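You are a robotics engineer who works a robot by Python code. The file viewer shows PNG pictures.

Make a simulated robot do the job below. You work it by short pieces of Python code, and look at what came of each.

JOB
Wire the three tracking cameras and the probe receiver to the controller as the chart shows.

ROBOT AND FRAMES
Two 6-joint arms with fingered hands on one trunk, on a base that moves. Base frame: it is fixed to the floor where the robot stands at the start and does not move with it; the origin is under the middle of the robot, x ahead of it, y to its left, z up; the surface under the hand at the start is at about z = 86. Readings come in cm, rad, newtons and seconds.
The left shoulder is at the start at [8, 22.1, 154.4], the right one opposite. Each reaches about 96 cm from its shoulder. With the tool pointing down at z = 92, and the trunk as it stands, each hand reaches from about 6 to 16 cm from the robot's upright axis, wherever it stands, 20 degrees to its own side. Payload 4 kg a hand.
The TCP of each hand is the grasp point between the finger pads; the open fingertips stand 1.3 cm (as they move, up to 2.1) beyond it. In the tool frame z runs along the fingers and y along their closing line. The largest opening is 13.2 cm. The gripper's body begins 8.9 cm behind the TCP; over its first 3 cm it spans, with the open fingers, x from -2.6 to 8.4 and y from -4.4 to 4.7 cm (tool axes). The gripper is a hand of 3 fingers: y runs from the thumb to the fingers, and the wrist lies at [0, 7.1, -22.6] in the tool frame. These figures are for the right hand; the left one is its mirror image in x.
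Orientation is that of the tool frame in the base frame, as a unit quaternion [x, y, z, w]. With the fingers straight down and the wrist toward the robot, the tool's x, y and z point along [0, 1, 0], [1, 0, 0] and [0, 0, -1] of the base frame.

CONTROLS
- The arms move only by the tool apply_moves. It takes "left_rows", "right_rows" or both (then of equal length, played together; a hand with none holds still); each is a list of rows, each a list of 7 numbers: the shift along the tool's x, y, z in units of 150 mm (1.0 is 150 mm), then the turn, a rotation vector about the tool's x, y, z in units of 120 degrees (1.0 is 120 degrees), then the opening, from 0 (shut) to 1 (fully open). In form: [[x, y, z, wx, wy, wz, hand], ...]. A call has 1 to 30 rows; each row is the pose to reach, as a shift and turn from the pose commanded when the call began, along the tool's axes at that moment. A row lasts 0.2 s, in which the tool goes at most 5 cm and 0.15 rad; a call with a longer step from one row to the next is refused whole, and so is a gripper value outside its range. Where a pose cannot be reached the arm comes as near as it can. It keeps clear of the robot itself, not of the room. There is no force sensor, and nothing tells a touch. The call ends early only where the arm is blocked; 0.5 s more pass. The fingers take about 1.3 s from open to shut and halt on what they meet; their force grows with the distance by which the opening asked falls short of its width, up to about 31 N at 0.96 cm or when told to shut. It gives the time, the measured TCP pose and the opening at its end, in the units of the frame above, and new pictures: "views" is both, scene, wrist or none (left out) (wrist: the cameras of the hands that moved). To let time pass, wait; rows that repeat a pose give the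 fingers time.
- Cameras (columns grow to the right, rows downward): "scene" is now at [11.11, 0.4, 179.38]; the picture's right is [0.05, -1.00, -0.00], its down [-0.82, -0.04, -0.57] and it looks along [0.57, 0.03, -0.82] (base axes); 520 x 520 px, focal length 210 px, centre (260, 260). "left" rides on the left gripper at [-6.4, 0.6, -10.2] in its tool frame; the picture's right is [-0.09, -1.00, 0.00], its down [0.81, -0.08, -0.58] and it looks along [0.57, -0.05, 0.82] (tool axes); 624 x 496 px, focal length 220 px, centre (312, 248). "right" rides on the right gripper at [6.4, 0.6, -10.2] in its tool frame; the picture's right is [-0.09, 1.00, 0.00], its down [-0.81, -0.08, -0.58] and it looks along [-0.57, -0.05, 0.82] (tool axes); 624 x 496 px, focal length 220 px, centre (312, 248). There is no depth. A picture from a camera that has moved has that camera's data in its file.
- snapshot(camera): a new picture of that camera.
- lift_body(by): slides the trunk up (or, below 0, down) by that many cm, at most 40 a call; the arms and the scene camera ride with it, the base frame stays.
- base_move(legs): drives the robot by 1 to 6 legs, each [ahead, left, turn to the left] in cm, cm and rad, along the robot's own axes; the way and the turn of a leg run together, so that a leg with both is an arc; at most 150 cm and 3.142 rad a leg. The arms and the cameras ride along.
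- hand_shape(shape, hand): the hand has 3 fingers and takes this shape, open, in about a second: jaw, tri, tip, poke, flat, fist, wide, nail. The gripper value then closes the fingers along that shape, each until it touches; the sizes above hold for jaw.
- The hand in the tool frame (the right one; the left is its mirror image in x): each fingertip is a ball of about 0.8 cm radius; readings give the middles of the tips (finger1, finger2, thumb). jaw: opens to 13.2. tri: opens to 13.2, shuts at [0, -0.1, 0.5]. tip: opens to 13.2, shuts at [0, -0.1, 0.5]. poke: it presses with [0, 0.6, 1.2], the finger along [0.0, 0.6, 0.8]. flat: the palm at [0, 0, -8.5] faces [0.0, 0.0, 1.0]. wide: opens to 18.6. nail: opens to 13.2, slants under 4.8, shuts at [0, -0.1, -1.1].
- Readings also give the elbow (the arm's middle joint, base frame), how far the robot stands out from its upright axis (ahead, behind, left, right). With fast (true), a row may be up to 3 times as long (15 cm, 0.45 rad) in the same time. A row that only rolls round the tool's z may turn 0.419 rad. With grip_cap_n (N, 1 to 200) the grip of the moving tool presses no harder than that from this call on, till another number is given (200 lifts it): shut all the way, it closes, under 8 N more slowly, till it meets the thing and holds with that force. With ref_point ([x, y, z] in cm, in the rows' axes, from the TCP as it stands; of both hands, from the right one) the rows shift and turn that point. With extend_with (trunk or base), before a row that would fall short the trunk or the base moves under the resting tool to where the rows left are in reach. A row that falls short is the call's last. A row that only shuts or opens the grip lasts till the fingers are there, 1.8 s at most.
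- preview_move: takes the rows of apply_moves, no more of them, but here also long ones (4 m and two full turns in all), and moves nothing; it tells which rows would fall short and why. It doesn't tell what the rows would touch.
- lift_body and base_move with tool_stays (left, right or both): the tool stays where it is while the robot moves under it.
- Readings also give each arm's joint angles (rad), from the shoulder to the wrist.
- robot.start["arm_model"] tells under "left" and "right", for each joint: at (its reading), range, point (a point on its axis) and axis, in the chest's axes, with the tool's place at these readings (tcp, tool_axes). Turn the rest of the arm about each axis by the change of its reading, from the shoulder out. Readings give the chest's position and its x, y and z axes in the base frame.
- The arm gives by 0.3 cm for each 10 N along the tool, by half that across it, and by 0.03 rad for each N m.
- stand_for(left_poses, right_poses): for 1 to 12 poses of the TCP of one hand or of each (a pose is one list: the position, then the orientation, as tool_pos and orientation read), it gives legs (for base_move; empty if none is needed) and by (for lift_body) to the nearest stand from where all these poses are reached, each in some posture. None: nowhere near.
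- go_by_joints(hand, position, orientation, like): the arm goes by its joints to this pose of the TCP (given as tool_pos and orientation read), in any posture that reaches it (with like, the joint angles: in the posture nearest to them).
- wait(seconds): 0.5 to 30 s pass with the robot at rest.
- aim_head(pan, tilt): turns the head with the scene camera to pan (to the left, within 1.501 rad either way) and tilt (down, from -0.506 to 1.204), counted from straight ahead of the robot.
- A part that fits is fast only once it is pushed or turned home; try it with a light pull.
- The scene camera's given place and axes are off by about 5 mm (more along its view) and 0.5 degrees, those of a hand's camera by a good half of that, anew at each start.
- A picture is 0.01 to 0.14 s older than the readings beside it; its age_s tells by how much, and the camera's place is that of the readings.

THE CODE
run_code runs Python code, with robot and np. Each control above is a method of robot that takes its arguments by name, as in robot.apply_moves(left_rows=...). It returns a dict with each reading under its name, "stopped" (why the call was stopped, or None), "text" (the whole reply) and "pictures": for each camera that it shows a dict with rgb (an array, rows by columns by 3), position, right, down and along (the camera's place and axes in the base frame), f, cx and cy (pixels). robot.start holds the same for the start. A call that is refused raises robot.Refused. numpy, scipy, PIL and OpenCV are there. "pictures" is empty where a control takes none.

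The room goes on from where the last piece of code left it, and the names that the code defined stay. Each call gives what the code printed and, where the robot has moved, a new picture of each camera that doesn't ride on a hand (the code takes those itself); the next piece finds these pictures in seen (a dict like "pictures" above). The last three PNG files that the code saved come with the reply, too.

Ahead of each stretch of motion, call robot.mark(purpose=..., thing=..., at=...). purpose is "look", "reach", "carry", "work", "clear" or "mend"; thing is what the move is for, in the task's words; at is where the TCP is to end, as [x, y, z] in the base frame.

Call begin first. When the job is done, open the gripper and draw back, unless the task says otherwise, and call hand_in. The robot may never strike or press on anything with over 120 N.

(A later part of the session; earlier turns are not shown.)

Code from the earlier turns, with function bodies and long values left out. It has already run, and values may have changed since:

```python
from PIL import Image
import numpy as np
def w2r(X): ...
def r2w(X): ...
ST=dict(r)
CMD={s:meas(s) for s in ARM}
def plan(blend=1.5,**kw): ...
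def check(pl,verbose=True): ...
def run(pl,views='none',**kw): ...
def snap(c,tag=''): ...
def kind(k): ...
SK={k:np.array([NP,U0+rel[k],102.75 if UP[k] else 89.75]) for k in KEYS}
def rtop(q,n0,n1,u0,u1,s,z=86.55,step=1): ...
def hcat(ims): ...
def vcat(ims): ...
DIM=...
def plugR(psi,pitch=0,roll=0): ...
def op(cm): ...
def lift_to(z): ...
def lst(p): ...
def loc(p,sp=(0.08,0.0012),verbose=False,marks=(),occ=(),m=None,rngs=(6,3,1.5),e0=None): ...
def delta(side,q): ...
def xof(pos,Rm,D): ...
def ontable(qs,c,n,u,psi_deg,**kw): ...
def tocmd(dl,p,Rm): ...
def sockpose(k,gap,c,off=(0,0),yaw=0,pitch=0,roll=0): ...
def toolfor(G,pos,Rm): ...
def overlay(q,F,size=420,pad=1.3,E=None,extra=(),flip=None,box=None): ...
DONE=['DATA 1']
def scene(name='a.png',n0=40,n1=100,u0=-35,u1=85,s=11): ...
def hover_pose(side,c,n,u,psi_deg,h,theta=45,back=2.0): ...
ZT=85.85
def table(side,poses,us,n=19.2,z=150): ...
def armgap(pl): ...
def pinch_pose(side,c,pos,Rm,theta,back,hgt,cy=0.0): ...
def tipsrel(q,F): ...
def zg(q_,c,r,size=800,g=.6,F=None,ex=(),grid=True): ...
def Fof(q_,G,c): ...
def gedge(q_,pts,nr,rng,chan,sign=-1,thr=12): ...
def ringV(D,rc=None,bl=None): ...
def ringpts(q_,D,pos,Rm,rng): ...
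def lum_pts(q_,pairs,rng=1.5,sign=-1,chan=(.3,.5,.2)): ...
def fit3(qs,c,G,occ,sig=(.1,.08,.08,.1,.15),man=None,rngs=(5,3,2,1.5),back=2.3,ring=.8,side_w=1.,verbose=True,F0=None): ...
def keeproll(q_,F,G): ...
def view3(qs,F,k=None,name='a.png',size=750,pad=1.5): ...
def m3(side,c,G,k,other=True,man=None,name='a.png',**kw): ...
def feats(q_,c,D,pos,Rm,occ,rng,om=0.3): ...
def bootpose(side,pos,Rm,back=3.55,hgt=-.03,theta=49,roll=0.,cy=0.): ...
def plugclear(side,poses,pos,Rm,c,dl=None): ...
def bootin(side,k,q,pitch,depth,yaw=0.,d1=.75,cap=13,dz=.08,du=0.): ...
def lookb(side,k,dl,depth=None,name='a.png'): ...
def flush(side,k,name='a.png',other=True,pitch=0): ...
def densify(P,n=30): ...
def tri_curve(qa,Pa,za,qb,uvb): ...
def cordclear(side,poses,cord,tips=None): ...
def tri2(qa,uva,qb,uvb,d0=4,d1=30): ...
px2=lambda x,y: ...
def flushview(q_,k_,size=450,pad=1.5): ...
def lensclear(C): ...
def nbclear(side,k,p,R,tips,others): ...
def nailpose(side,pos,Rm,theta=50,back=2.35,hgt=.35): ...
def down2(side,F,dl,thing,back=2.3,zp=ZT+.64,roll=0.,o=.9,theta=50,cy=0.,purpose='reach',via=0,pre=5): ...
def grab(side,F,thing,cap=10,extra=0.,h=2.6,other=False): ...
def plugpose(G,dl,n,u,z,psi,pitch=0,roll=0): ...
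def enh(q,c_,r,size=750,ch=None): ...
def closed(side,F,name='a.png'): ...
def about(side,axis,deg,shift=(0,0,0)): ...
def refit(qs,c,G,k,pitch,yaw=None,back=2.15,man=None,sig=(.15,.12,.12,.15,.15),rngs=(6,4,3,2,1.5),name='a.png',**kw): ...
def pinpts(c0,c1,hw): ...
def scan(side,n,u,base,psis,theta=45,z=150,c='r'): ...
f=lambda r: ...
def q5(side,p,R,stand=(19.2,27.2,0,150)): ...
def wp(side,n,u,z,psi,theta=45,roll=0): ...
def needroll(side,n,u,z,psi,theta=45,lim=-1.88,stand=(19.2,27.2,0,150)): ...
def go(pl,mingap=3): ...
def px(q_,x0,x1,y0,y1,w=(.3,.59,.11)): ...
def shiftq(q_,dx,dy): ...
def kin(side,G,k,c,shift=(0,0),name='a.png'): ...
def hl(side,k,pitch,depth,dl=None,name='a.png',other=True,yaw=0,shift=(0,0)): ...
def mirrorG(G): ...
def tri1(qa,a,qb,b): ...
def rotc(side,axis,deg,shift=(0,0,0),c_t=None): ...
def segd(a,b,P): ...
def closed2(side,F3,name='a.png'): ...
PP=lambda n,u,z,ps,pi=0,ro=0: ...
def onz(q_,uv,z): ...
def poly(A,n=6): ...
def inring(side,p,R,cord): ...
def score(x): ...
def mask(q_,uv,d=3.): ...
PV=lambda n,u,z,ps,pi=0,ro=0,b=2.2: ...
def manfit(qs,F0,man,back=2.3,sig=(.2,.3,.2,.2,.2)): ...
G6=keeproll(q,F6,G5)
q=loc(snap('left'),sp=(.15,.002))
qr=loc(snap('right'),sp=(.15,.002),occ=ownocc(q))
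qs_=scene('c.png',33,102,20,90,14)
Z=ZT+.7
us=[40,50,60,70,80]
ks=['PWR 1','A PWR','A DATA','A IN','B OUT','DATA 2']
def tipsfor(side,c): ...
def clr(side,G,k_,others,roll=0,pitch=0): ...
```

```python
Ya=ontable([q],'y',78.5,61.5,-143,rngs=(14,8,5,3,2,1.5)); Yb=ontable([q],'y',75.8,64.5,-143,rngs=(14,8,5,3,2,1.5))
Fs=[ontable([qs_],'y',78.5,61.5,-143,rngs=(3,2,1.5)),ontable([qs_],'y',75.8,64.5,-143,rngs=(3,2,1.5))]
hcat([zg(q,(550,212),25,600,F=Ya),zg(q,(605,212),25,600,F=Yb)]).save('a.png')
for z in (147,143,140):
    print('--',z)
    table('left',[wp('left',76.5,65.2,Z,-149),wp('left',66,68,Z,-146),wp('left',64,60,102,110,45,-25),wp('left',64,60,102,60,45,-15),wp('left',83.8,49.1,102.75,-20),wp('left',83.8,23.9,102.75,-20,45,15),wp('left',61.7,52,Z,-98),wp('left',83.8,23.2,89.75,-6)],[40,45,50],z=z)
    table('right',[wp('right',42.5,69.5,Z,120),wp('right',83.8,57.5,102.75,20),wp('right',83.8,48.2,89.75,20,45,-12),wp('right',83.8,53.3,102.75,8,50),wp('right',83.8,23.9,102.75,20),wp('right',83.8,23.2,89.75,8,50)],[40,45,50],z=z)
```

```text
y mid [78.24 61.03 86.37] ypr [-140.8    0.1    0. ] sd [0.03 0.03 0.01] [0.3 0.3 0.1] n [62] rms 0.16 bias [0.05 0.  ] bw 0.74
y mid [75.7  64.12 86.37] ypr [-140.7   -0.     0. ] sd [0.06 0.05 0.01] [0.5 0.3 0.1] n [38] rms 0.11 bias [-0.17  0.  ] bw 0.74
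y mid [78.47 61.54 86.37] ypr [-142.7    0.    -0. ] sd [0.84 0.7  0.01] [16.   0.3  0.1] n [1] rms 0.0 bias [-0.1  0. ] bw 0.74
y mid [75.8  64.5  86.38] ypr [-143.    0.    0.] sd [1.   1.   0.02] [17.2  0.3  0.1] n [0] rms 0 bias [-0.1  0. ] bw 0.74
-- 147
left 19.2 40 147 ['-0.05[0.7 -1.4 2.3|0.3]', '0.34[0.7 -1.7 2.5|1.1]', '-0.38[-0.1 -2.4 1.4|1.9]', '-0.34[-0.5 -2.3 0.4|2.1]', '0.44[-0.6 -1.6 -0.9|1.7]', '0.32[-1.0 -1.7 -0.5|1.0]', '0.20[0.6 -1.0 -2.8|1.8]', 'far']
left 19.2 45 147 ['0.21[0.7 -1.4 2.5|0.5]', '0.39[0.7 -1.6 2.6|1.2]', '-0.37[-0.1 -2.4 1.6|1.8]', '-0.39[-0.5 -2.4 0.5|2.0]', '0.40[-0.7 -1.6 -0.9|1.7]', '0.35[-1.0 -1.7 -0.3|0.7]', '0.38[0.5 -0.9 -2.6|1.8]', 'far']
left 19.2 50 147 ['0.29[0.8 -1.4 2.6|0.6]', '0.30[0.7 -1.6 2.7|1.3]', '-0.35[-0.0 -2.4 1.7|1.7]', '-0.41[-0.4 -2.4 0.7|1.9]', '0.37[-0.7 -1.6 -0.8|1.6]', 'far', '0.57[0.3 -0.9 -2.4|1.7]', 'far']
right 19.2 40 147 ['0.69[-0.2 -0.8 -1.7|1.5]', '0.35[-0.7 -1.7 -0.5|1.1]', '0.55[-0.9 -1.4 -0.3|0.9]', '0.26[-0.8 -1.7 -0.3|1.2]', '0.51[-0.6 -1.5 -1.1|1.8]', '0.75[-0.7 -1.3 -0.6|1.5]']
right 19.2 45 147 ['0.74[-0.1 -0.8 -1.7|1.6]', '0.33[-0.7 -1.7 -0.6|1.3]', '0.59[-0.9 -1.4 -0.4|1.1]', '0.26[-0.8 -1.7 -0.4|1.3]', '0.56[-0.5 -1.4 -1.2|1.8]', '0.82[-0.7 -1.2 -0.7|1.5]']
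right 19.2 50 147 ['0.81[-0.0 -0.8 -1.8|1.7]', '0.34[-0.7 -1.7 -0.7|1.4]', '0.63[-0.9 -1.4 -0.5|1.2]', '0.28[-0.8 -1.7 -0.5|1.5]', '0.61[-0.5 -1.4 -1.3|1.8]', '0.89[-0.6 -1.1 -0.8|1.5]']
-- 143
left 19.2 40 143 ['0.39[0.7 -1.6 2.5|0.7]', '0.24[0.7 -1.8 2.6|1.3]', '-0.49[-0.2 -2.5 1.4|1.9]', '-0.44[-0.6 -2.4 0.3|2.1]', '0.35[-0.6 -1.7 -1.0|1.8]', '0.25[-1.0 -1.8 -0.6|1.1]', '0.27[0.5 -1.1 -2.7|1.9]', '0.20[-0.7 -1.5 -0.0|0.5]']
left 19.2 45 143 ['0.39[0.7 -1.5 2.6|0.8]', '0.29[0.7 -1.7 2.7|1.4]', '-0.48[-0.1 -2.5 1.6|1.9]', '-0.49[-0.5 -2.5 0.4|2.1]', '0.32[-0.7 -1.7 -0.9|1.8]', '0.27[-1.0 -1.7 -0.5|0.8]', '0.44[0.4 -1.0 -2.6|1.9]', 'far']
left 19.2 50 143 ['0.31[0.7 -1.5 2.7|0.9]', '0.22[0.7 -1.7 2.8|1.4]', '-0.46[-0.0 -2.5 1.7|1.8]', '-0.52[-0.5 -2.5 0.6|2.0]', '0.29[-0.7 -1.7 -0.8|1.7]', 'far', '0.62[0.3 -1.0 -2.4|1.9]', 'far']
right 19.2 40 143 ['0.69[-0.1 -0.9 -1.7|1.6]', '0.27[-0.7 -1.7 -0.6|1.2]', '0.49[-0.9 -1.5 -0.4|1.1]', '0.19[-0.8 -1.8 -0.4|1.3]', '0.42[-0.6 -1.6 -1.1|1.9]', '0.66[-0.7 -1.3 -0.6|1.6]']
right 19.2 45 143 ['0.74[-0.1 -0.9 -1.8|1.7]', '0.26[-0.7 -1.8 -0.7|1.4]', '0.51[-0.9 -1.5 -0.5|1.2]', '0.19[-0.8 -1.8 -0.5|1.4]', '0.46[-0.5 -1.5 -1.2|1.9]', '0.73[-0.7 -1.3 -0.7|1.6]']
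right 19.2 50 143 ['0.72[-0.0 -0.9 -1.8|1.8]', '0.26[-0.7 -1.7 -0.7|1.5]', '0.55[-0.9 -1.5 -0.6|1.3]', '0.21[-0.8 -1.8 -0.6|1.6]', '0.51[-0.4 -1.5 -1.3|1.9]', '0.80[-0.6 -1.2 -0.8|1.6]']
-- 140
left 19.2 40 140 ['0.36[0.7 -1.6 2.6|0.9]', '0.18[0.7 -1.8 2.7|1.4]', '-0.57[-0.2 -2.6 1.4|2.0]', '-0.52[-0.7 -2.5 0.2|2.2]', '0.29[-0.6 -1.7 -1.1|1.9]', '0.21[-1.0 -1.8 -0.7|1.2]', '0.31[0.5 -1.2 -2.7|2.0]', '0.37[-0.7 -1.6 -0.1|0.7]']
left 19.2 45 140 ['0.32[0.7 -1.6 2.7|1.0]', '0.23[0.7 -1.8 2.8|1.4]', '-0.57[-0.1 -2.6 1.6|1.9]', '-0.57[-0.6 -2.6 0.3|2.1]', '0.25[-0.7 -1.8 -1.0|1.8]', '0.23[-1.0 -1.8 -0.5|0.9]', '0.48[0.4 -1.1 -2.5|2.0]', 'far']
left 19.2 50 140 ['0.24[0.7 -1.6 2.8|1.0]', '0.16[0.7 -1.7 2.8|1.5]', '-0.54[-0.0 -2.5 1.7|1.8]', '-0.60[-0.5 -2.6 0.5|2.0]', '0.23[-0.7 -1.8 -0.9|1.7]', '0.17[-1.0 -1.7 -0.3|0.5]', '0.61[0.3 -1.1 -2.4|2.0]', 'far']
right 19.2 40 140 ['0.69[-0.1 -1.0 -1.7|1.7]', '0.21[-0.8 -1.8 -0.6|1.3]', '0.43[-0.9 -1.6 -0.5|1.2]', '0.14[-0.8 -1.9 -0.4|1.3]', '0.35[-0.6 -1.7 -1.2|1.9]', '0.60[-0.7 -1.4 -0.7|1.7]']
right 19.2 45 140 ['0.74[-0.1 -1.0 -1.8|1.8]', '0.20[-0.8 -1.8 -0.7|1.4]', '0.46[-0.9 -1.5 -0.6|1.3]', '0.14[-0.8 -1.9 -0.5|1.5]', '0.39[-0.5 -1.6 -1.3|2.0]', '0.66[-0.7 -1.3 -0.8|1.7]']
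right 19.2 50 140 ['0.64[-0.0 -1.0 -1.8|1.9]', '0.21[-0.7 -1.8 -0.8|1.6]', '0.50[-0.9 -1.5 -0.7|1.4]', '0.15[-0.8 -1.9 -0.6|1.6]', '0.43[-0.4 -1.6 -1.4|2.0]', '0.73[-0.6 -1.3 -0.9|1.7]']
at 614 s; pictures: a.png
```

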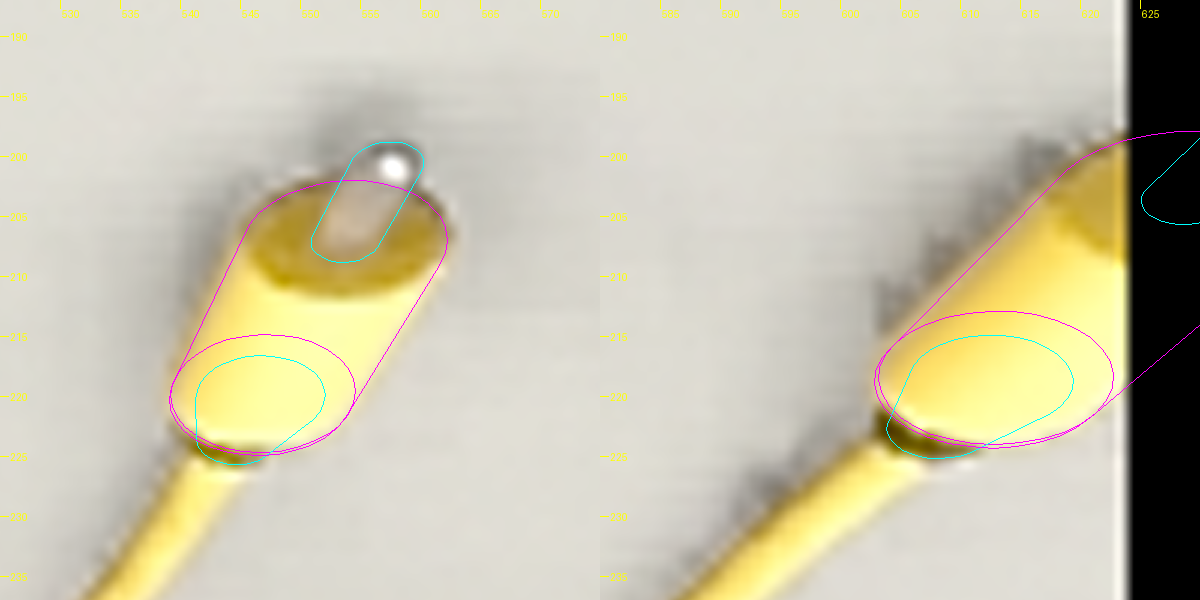

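```python
for z in (155.5,151):
    print('--',z)
    table('right',[wp('right',78.2,61,Z,45),wp('right',70,48,Z+.5,110),wp('right',83.8,49.1,102.75,20,45,5)],[40.4,44,48],n=18.6,z=z)
    table('left',[wp('left',70,48,Z,-100),wp('left',70,48,Z,-110),wp('left',72,40,Z,-105),wp('left',83.8,23.9,102.75,-20,45,17)],[40.4,44,48],n=18.6,z=z)
vcat([zg(q,(200,170),175,1000,g=.8),]).save('a.png'); zg(qr,(240,240),100,1000,g=.8).save('b.png')
zg(qs_,(300,290),50,1000,g=.8).save('c.png')
```

```text
-- 155.5
right 18.6 40.4 155.5 ['far', '0.28[0.5 -0.6 -2.7|1.0]', '0.54[-0.6 -1.5 -0.5|1.2]']
right 18.6 44 155.5 ['far', '0.19[0.6 -0.7 -2.8|1.0]', '0.55[-0.6 -1.5 -0.6|1.3]']
right 18.6 48 155.5 ['0.31[-0.9 -0.8 -0.4|0.6]', '0.09[0.6 -0.7 -2.9|1.1]', '0.57[-0.6 -1.4 -0.6|1.4]']
left 18.6 40.4 155.5 ['0.11[0.6 -0.7 -2.9|1.2]', '-0.11[0.7 -0.8 -3.1|1.1]', '0.19[0.6 -0.7 -2.8|1.0]', '0.08[-1.0 -1.5 -0.2|0.4]']
left 18.6 44 155.5 ['0.22[0.6 -0.7 -2.8|1.2]', '-0.02[0.7 -0.8 -3.0|1.1]', '0.28[0.6 -0.6 -2.7|1.0]', 'far']
left 18.6 48 155.5 ['0.35[0.5 -0.6 -2.7|1.1]', '0.08[0.7 -0.7 -2.9|1.1]', '0.39[0.5 -0.6 -2.6|0.9]', 'far']
-- 151
right 18.6 40.4 151 ['0.21[-0.8 -0.9 -0.4|0.5]', '0.40[0.5 -0.8 -2.6|1.2]', '0.44[-0.6 -1.6 -0.6|1.3]']
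right 18.6 44 151 ['0.45[-0.8 -1.0 -0.5|0.8]', '0.31[0.5 -0.8 -2.7|1.2]', '0.45[-0.6 -1.6 -0.6|1.4]']
right 18.6 48 151 ['0.62[-0.7 -1.0 -0.6|0.9]', '0.21[0.6 -0.9 -2.8|1.3]', '0.46[-0.6 -1.5 -0.7|1.5]']
left 18.6 40.4 151 ['0.22[0.6 -0.9 -2.8|1.4]', '0.02[0.6 -1.0 -3.0|1.3]', '0.31[0.5 -0.8 -2.7|1.2]', '0.40[-1.0 -1.6 -0.3|0.7]']
left 18.6 44 151 ['0.33[0.5 -0.8 -2.7|1.4]', '0.10[0.6 -0.9 -2.9|1.3]', '0.41[0.5 -0.8 -2.6|1.2]', '0.02[-1.0 -1.5 -0.2|0.4]']
left 18.6 48 151 ['0.45[0.4 -0.8 -2.5|1.3]', '0.20[0.6 -0.9 -2.8|1.3]', '0.51[0.4 -0.7 -2.5|1.1]', 'far']
at 614 s; pictures: a.png, b.png, c.png
```

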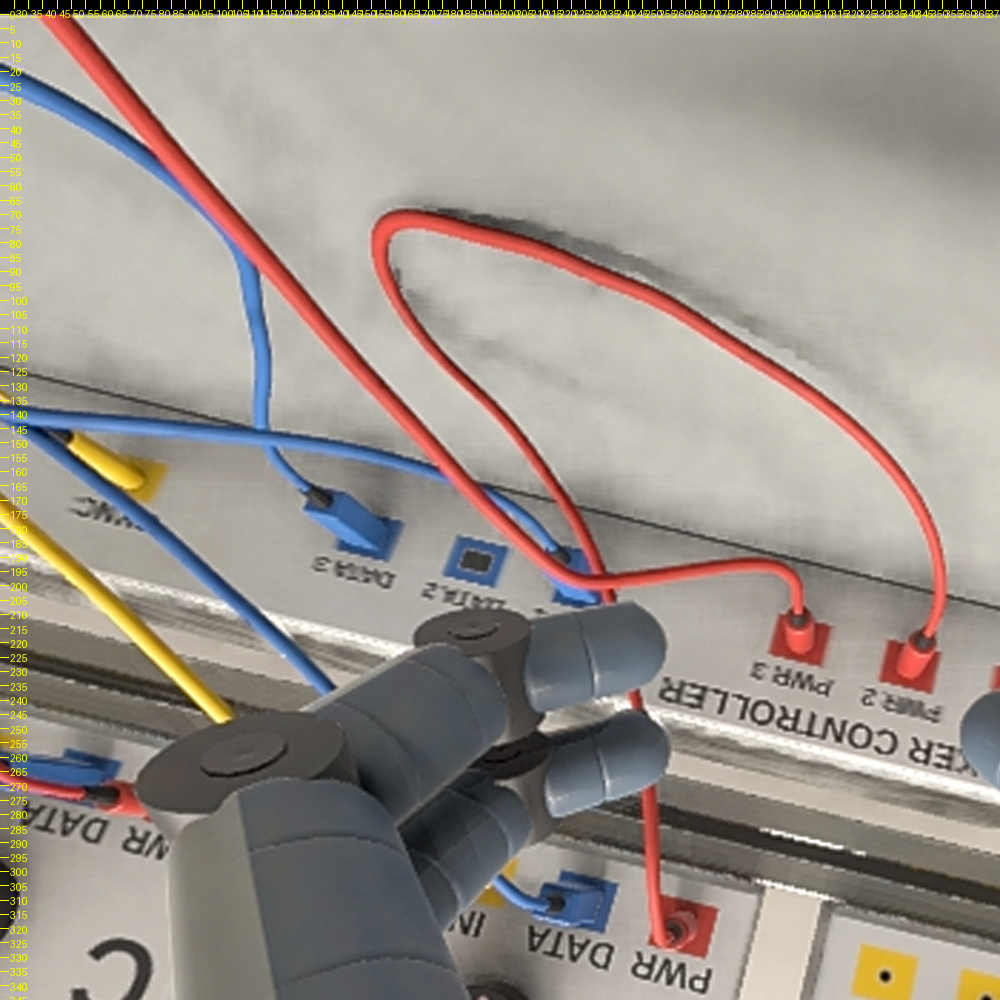

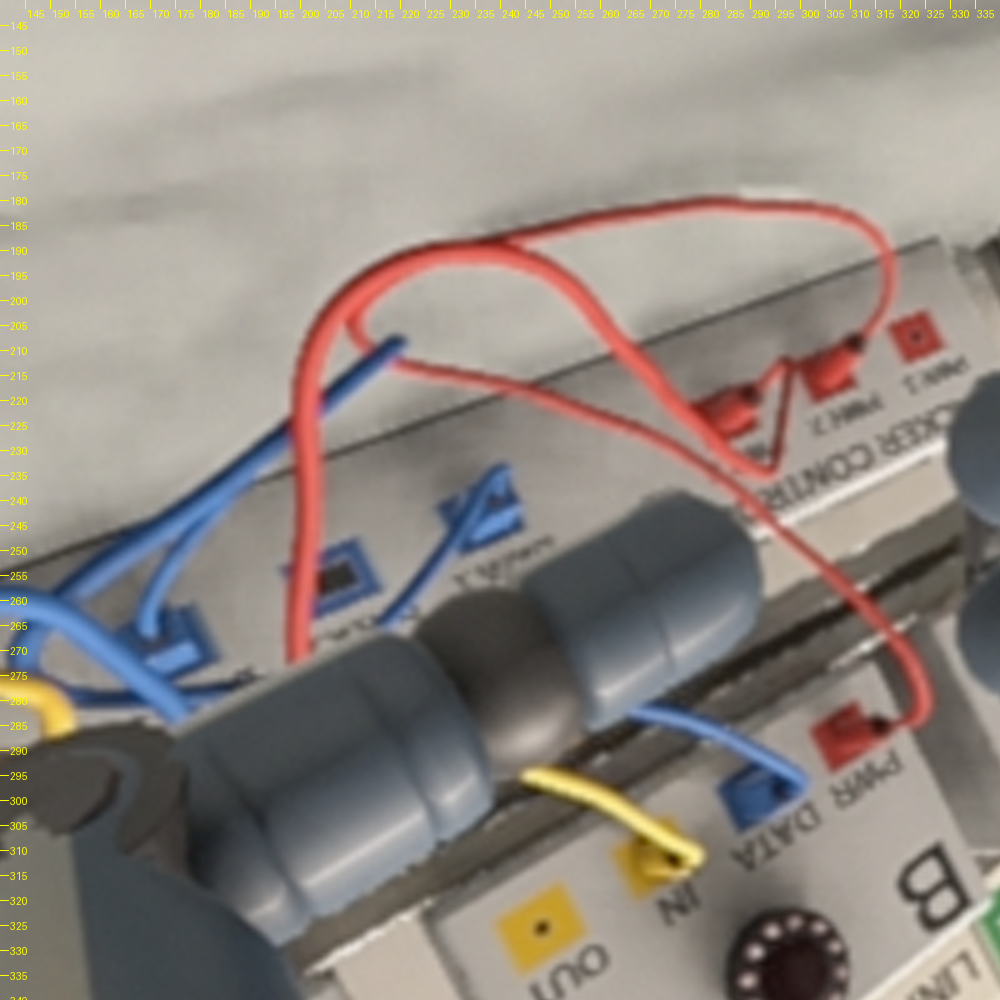

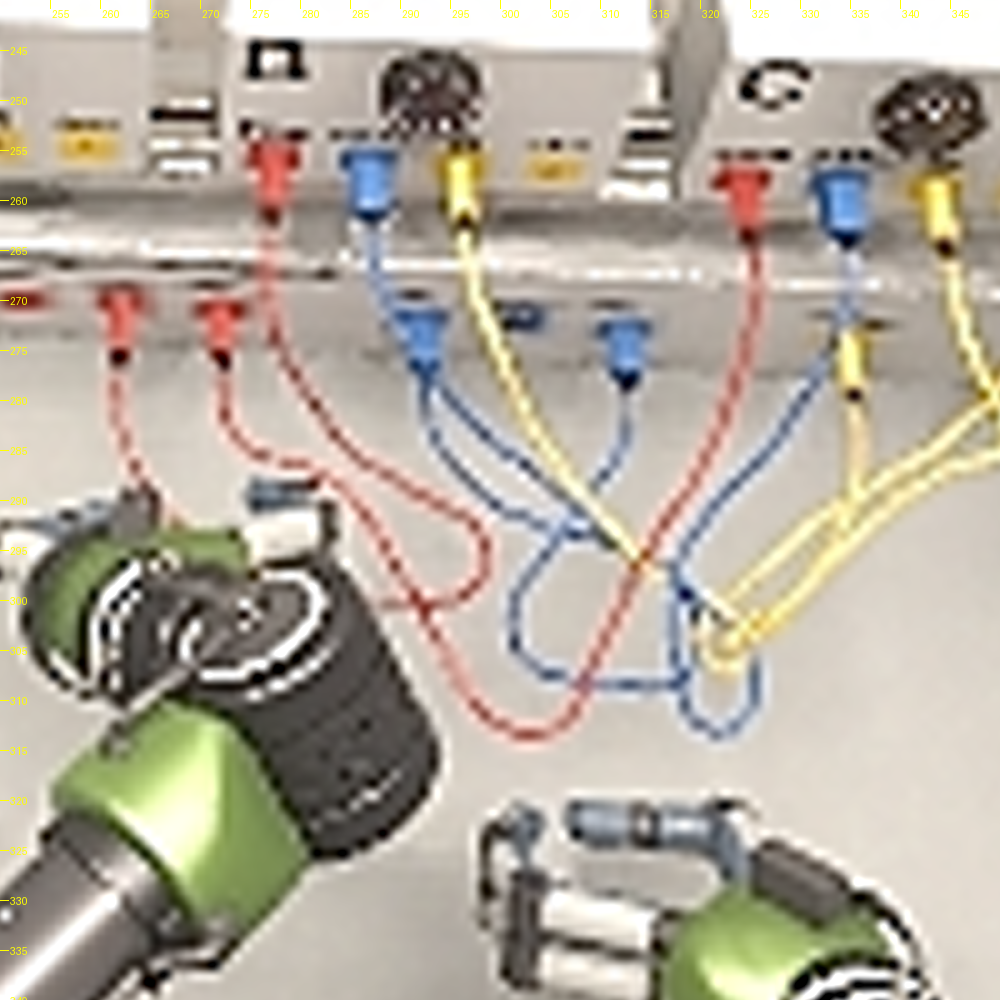

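```python
DZ=6.5; up=np.array([0,0,DZ])
def revF(F):
    Rm=plugR(F['x'][3]+np.pi); pos=F['pos']-F['R'][:,0]*F['D']['L']; return dict(pos=pos,R=Rm,D=F['D'],c=F['c'],x=xof(pos,Rm,F['D']))
hp,hR=hover_pose('right','y',78.24,61.03,-140.8+180+6,3.0,theta=44,back=1.5)
lp,lR=wp('left',64,76,99,-80,55)
lm=wp('left',67,54,103,-45,50); rm=wp('right',63,38,100,48,52)
pl=plan(blend=4,left=[(*lm,op(3),1.),(lp+up,lR,op(1.4),1.)],right=[(*rm,op(1.6),.55),(hp+up,hR,op(1.4),1.)])
print(check(pl),armgap(pl))
```

```text
left rows 17 min margin [1.1  0.81 0.51 2.02 0.51 0.11] max step 0.32 end q [ 0.77  0.02  0.    1.74  0.78 -1.46 -2.89]
right rows 17 min margin [1.08 0.58 0.6  2.15 0.81 1.18] max step 0.22 end q [-0.79  0.49  0.    0.9  -0.71 -1.14 -0.57]
True 9.1
at 614 s; pictures: none, as the robot has not moved
```

```python
k='B OUT'; thing='first plug of the last yellow cord (B OUT-A IN)'
robot.mark(purpose='reach',thing=thing,at=lst(hp))
if go(pl):
    z0=ST['chest position'][2]; lift_to(z0-DZ); print(ST['chest position'],w2r(CMD['right'][0]-hp).round(2))
    q=loc(snap('right','hover'),sp=(.15,.002),verbose=True); dl=delta('right',q); print('true-cmd',w2r(dl[0]).round(2))
    F=ontable([q],'y',78.24,61.03,-140.8,rngs=(14,8,5,3,2,1.5)); print(tipsrel(q,F).round(2).tolist())
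    ql=loc(snap('left'),sp=(.15,.002))
    hcat([Image.fromarray(q['rgb']).resize((880,700)),overlay(q,F,700,pad=2.2,E=F['E'][0])]).save('a.png'); Image.fromarray(ql['rgb']).resize((936,744)).save('b.png')
```

```text
left rows 17 min margin [1.1  0.81 0.51 2.02 0.51 0.11] max step 0.32 end q [ 0.77  0.02  0.    1.74  0.78 -1.46 -2.89]
right rows 17 min margin [1.08 0.58 0.6  2.15 0.81 1.18] max step 0.22 end q [-0.79  0.49  0.    0.9  -0.71 -1.14 -0.57]
arm gap 9.1
left t 618.5 rig [ 64.44  75.25 105.26] err [-0.02  0.1  -0.24] rot [-0.07  0.19  0.02] open 1.42
right t 618.5 rig [78.88 61.59 96.  ] err [-0.18  0.19  0.09] rot [0.05 0.27 0.2 ] open 1.32
[28.48, 34.63, 149.29] [-0.22  0.21  0.02]
loc right 482 1 pts 56 e [0.04 0.01 0.04] [-0.01 -0.    0.02] sd [0.072 0.058 0.029] bias -0.15 rms 0.09
true-cmd [ 0.14 -0.13 -0.03]
y mid [78.32 60.98 86.37] ypr [-141.3    0.2   -0. ] sd [0.02 0.01 0.01] [0.2 0.3 0.1] n [110] rms 0.23 bias [-0.1  -0.22] bw 0.74
[[-1.39, -1.86, 3.37], [-2.94, -0.85, 4.85], [-1.26, 1.49, 3.08]]
at 620 s; pictures: scene, a.png, b.png
```

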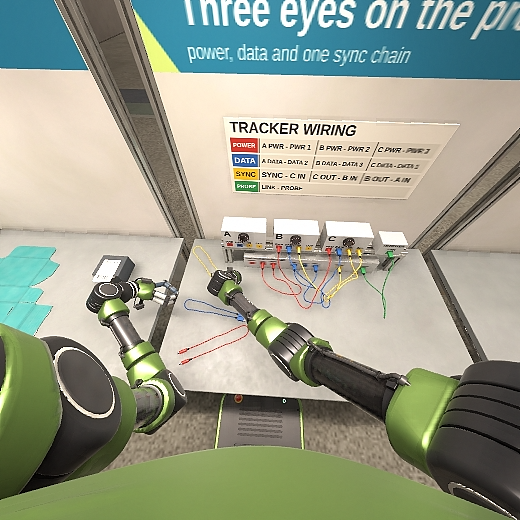

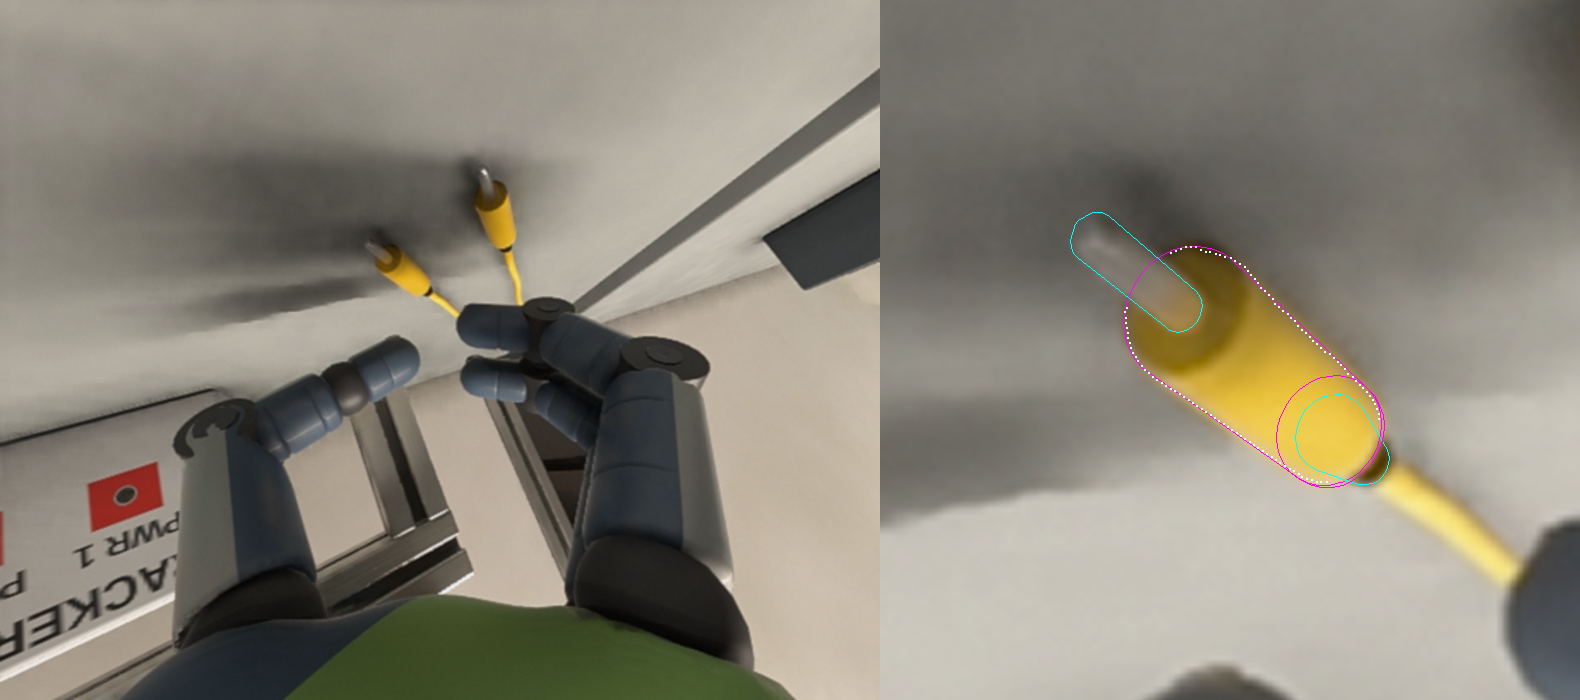

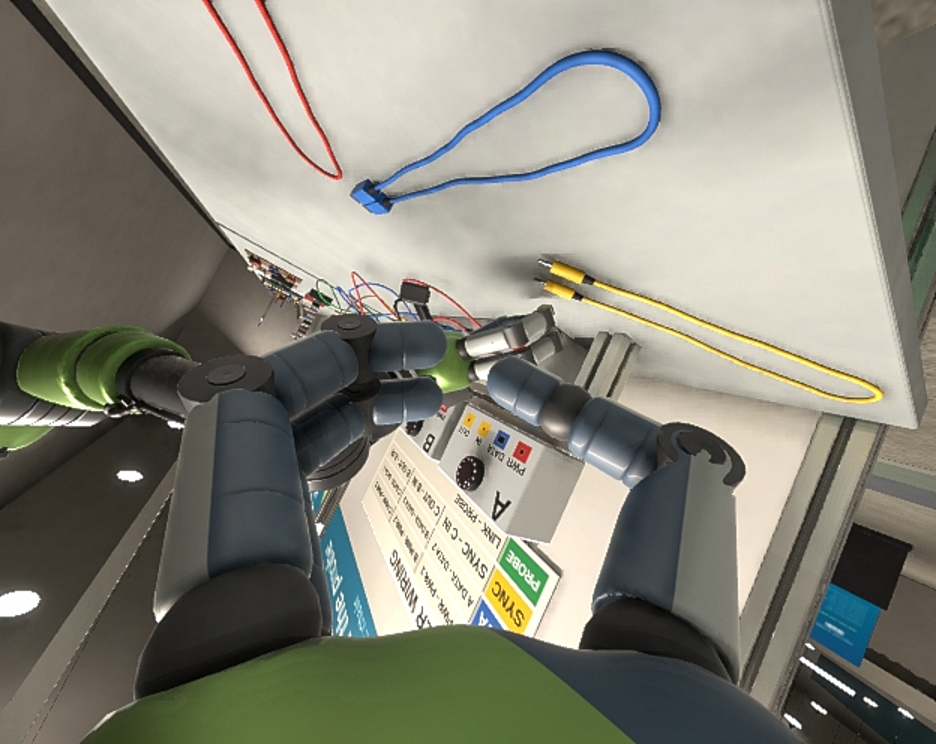

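```python
Fr=revF(F); pin=Fr['pos']-Fr['R'][:,0]*1.44; pin[2]=ZT+.7
gp,gR=tocmd(dl,*pinch_pose('right','y',pin,plugR(Fr['x'][3]+np.radians(6),0,np.radians(4)),44,0,0,.05))
pl=plan(blend=.8,right=[(gp,gR,op(.9),.2)]); print(plugclear('right',pl['right'],F['pos'],F['R'],'y',dl),plugclear('right',pl['right'],Yb['pos'],Yb['R'],'y',dl))
robot.mark(purpose='reach',thing=thing,at=lst(gp))
if check(pl,False):
    run(pl); q=loc(snap('right','pre'),sp=(.15,.002)); F1=ontable([q],'y',*F['x'][:2],np.degrees(F['x'][3]))
    print('tips',ST['right_fingertips'],'rel plug',tipsrel(q,F1).round(2).tolist(),'true-cmd',w2r(delta('right',q)[0]).round(2)); view3([q],F1,pad=2.2)
```

```text
[1.66, 1.03, 0.53, 0.17, 0.05] [2.26, 1.69, 1.16, 0.62, 0.31]
right t 621.6 rig [79.13 61.62 86.59] err [0.08 0.15 0.23] rot [-0.15 -0.35 -0.27] open 0.89
y mid [78.04 61.16 86.37] ypr [-139.9    0.1    0. ] sd [0.04 0.02 0.01] [0.5 0.3 0.1] n [62] rms 0.18 bias [-0.1   0.05] bw 0.74
tips [[1.27, 1.24, -1.05], [-1.24, 1.33, -1.07], [0.06, -1.3, -1.27]] rel plug [[-1.43, -1.36, 0.49], [-3.08, -0.24, 2.01], [-1.33, 1.49, 0.32]] true-cmd [-0.09  0.03  0.23]
at 622 s; pictures: scene, a.png
```

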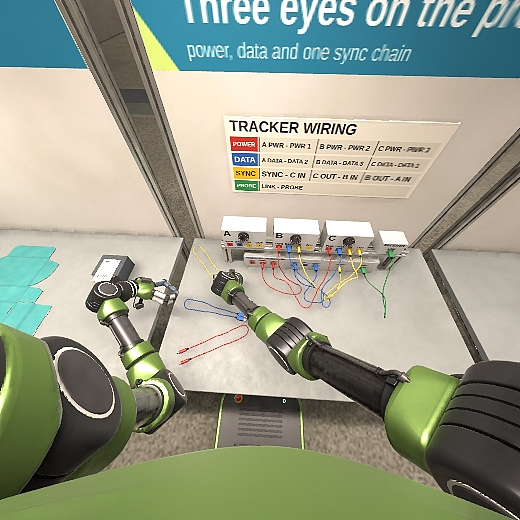

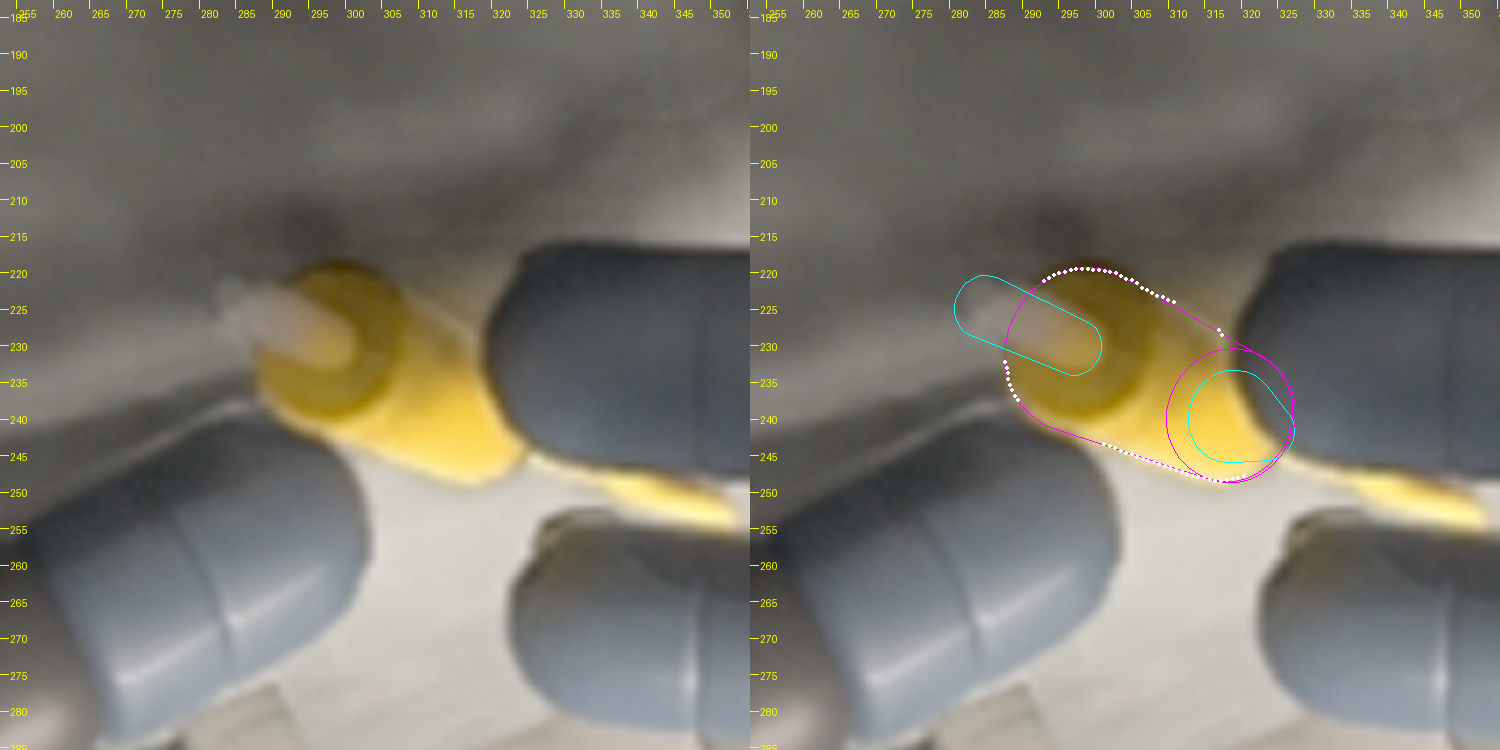

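```python
p0,R0=CMD['right']; tp_=p0+F1['R'][:,1]*-.04+[0,0,-.25]
robot.mark(purpose='reach',thing=thing,at=lst(tp_))
run({'right':[(tp_,R0,op(.9)),(tp_,R0,0.)]},grip_cap_n=5)
qc,Fc,G=closed('right',F1)
```

```text
right t 622.6 rig [79.25 61.42 86.51] err [ 0.22 -0.08  0.4 ] rot [ 0.09 -0.27 -0.31] open 0.22
y mid [78.06 61.08 86.36] ypr [-143.8    1.2    0. ] sd [0.06 0.03 0.02] [0.7 0.7 0.1] n [50] rms 0.44 bias [-0.1  -0.04] bw 0.74
closed [[1.29, 1.11, -1.13], [-1.21, 0.66, -1.07], [0.01, -0.96, -1.32]] [[-1.26, -1.26, 0.41], [-2.87, 0.22, 1.7], [-1.54, 1.2, 0.44]] [-1.46  0.26 -0.35] yaw,pitch,roll [171.7  -0.2   3.7] true-cmd [-0.03 -0.04  0.39]
at 623 s; pictures: scene, a.png
```

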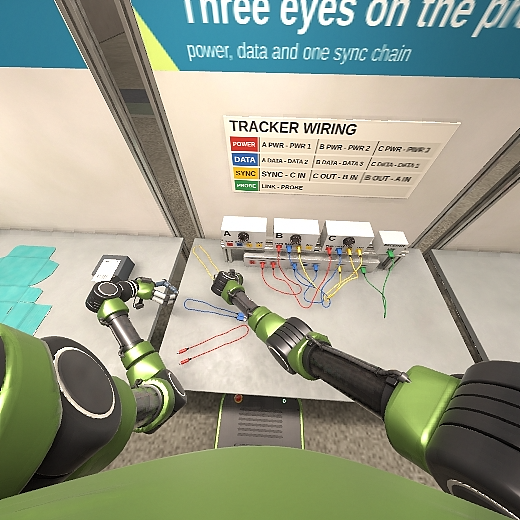

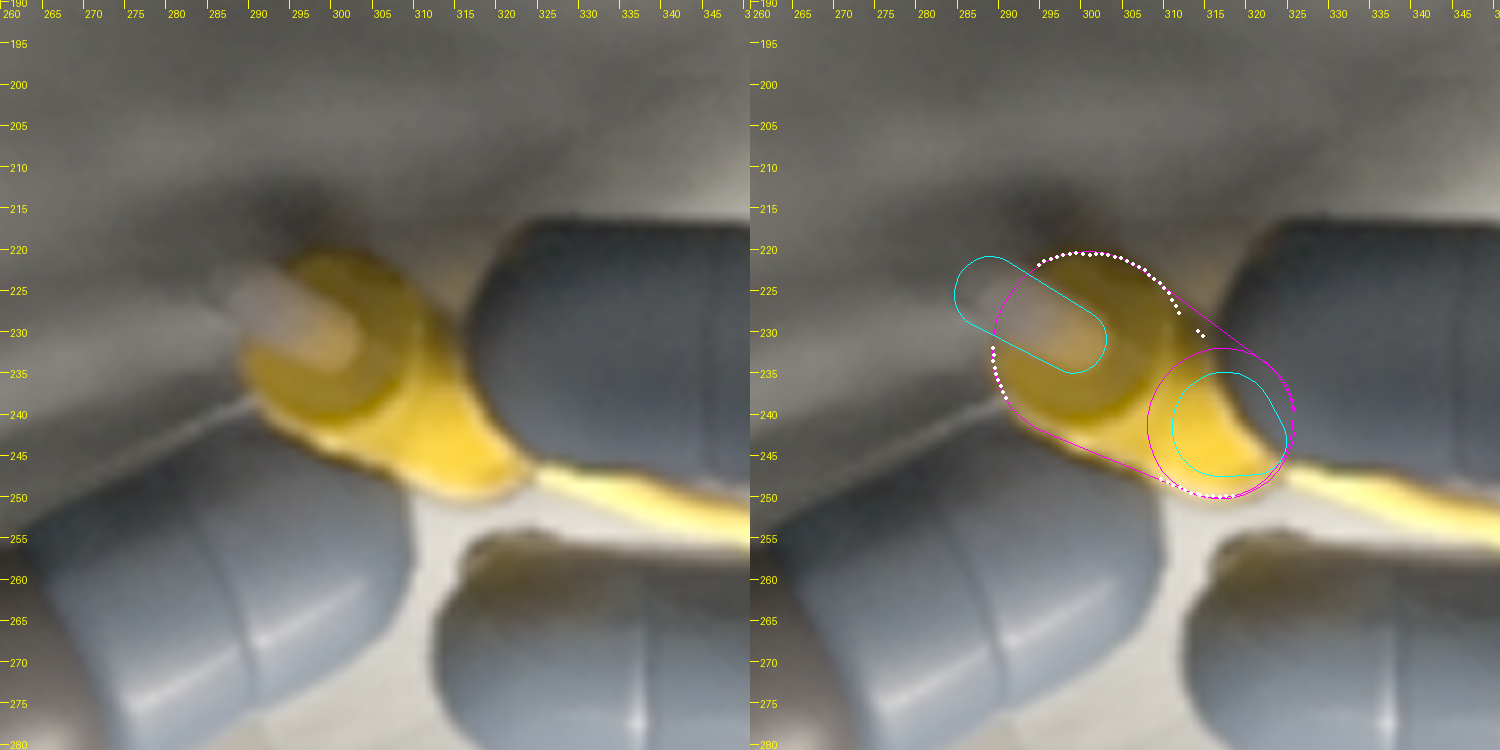

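```python
def midpose(G,dl,n,u,z,psi,c='y',b=1.44,pitch=0,roll=0):
    a=np.radians(psi); return plugpose(G,dl,n+b*np.cos(a),u+b*np.sin(a),z,psi,pitch,roll)
dlf=(np.zeros(3),np.eye(3)); zc=ZT+.525
W=[(*midpose(G,dlf,78.06,61.08,zc+.55,-143.8,pitch=1.2),0.,.25),(*midpose(G,dlf,75.2,58.8,zc+.6,-132),0.,.8),(*midpose(G,dlf,71.5,55,zc+.6,-108),0.,.9),(*midpose(G,dlf,69.4,50.8,zc+.6,-86),0.,.9),(*midpose(G,dlf,69.2,48,zc+.45,-73),0.,.7)]
pl=plan(blend=1.2,right=W); print(check(pl),armgap(pl))
Bp=np.array([r2w([n_,u_,ZT+.9]) for n_ in (60,61.7,62.3) for u_ in (48.5,50,52)]); print(cordclear('right',pl['right'],Bp,ST['right_fingertips']))
robot.mark(purpose='carry',thing=thing+': draw it out and turn it',at=lst(W[-1][0]))
if check(pl,False) and armgap(pl)>3:
    run(pl,grip_cap_n=7)
    q=loc(snap('right'),sp=(.15,.002)); ql=loc(snap('left'),sp=(.15,.002))
    Fp=Fof(q,G,'y'); Fp['E']=[np.zeros((0,2))]*2; view3([q,ql],Fp,pad=2.2,size=600); print(ST['right_fingertips'],w2r(Fp['pos']).round(2))
    hcat([Image.fromarray(q['rgb']),Image.fromarray(ql['rgb'])]).save('b.png')
```

```text
right rows 14 min margin [1.1  1.32 0.73 2.2  0.95 0.4 ] max step 0.22 end q [-0.35  0.21  0.    1.25  0.45 -0.93 -2.61]
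True 11.6
[13.0, 12.4, 10.8, 9.5, 8.5, 7.3, 6.1, 5.0, 4.3, 3.7, 3.3, 3.3, 3.4, 3.5]
right t 626.0 rig [69.16 48.83 86.91] err [ 0.01 -0.18 -0.07] rot [-0.31  0.07 -0.26] open 0.07
[[1.26, 0.99, -0.99], [-1.22, 0.64, -1.15], [-0.01, -0.81, -1.23]] [69.76 46.43 86.79]
at 626 s; pictures: scene, a.png, b.png
```

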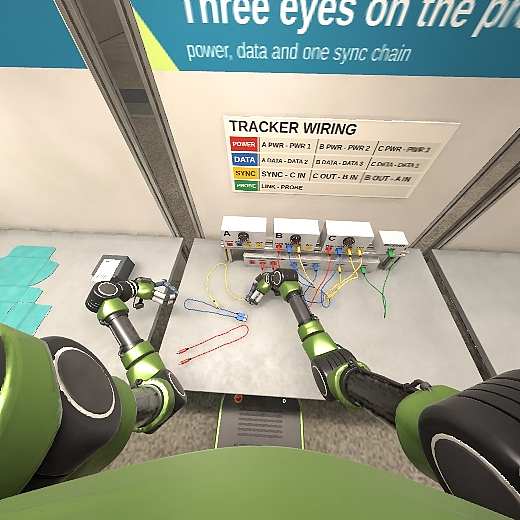

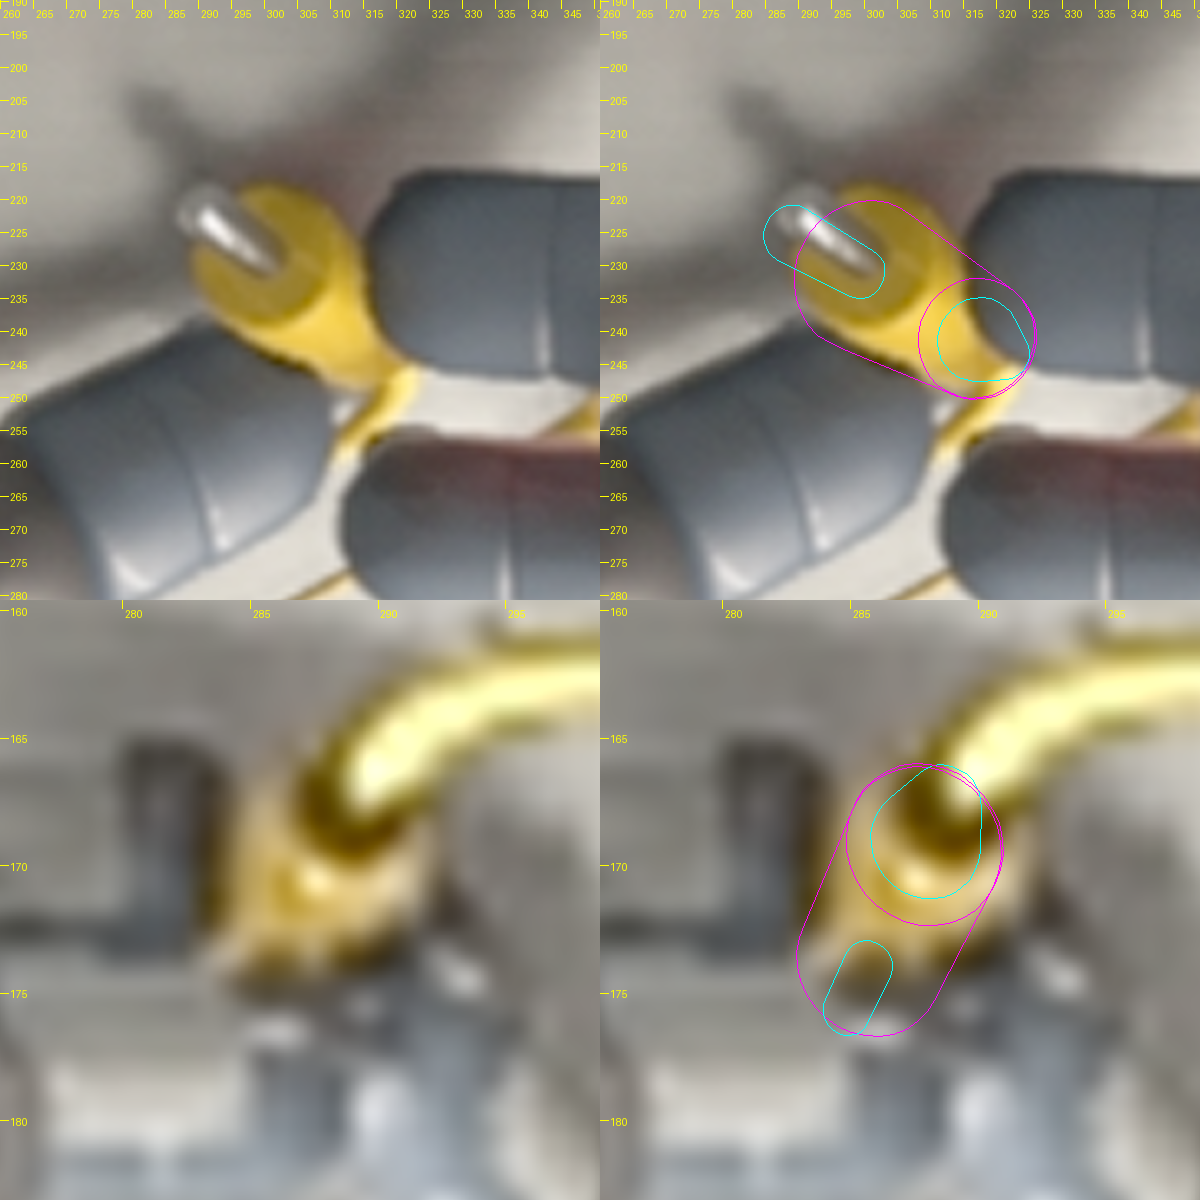

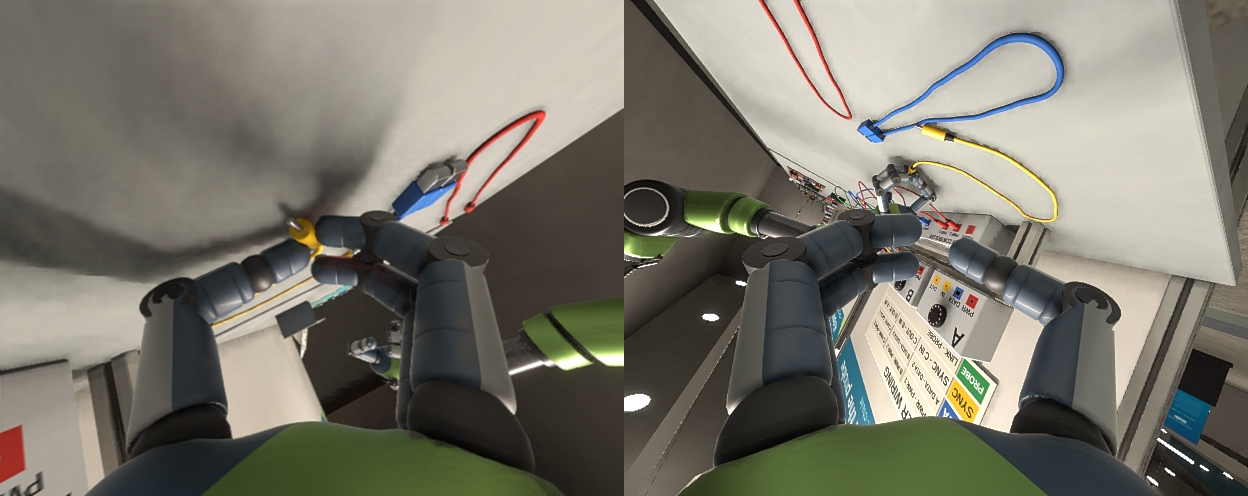

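```python
qs_=scene('c.png',45,100,30,85,16); rtop(ql,45,100,30,85,16,z=ZT+.25,step=5).save('b.png')
hcat([Image.open('c.png'),Image.open('b.png')]).save('a.png'); import os; os.remove('b.png'); os.remove('c.png')
```

```text
at 626 s; pictures: a.png
```

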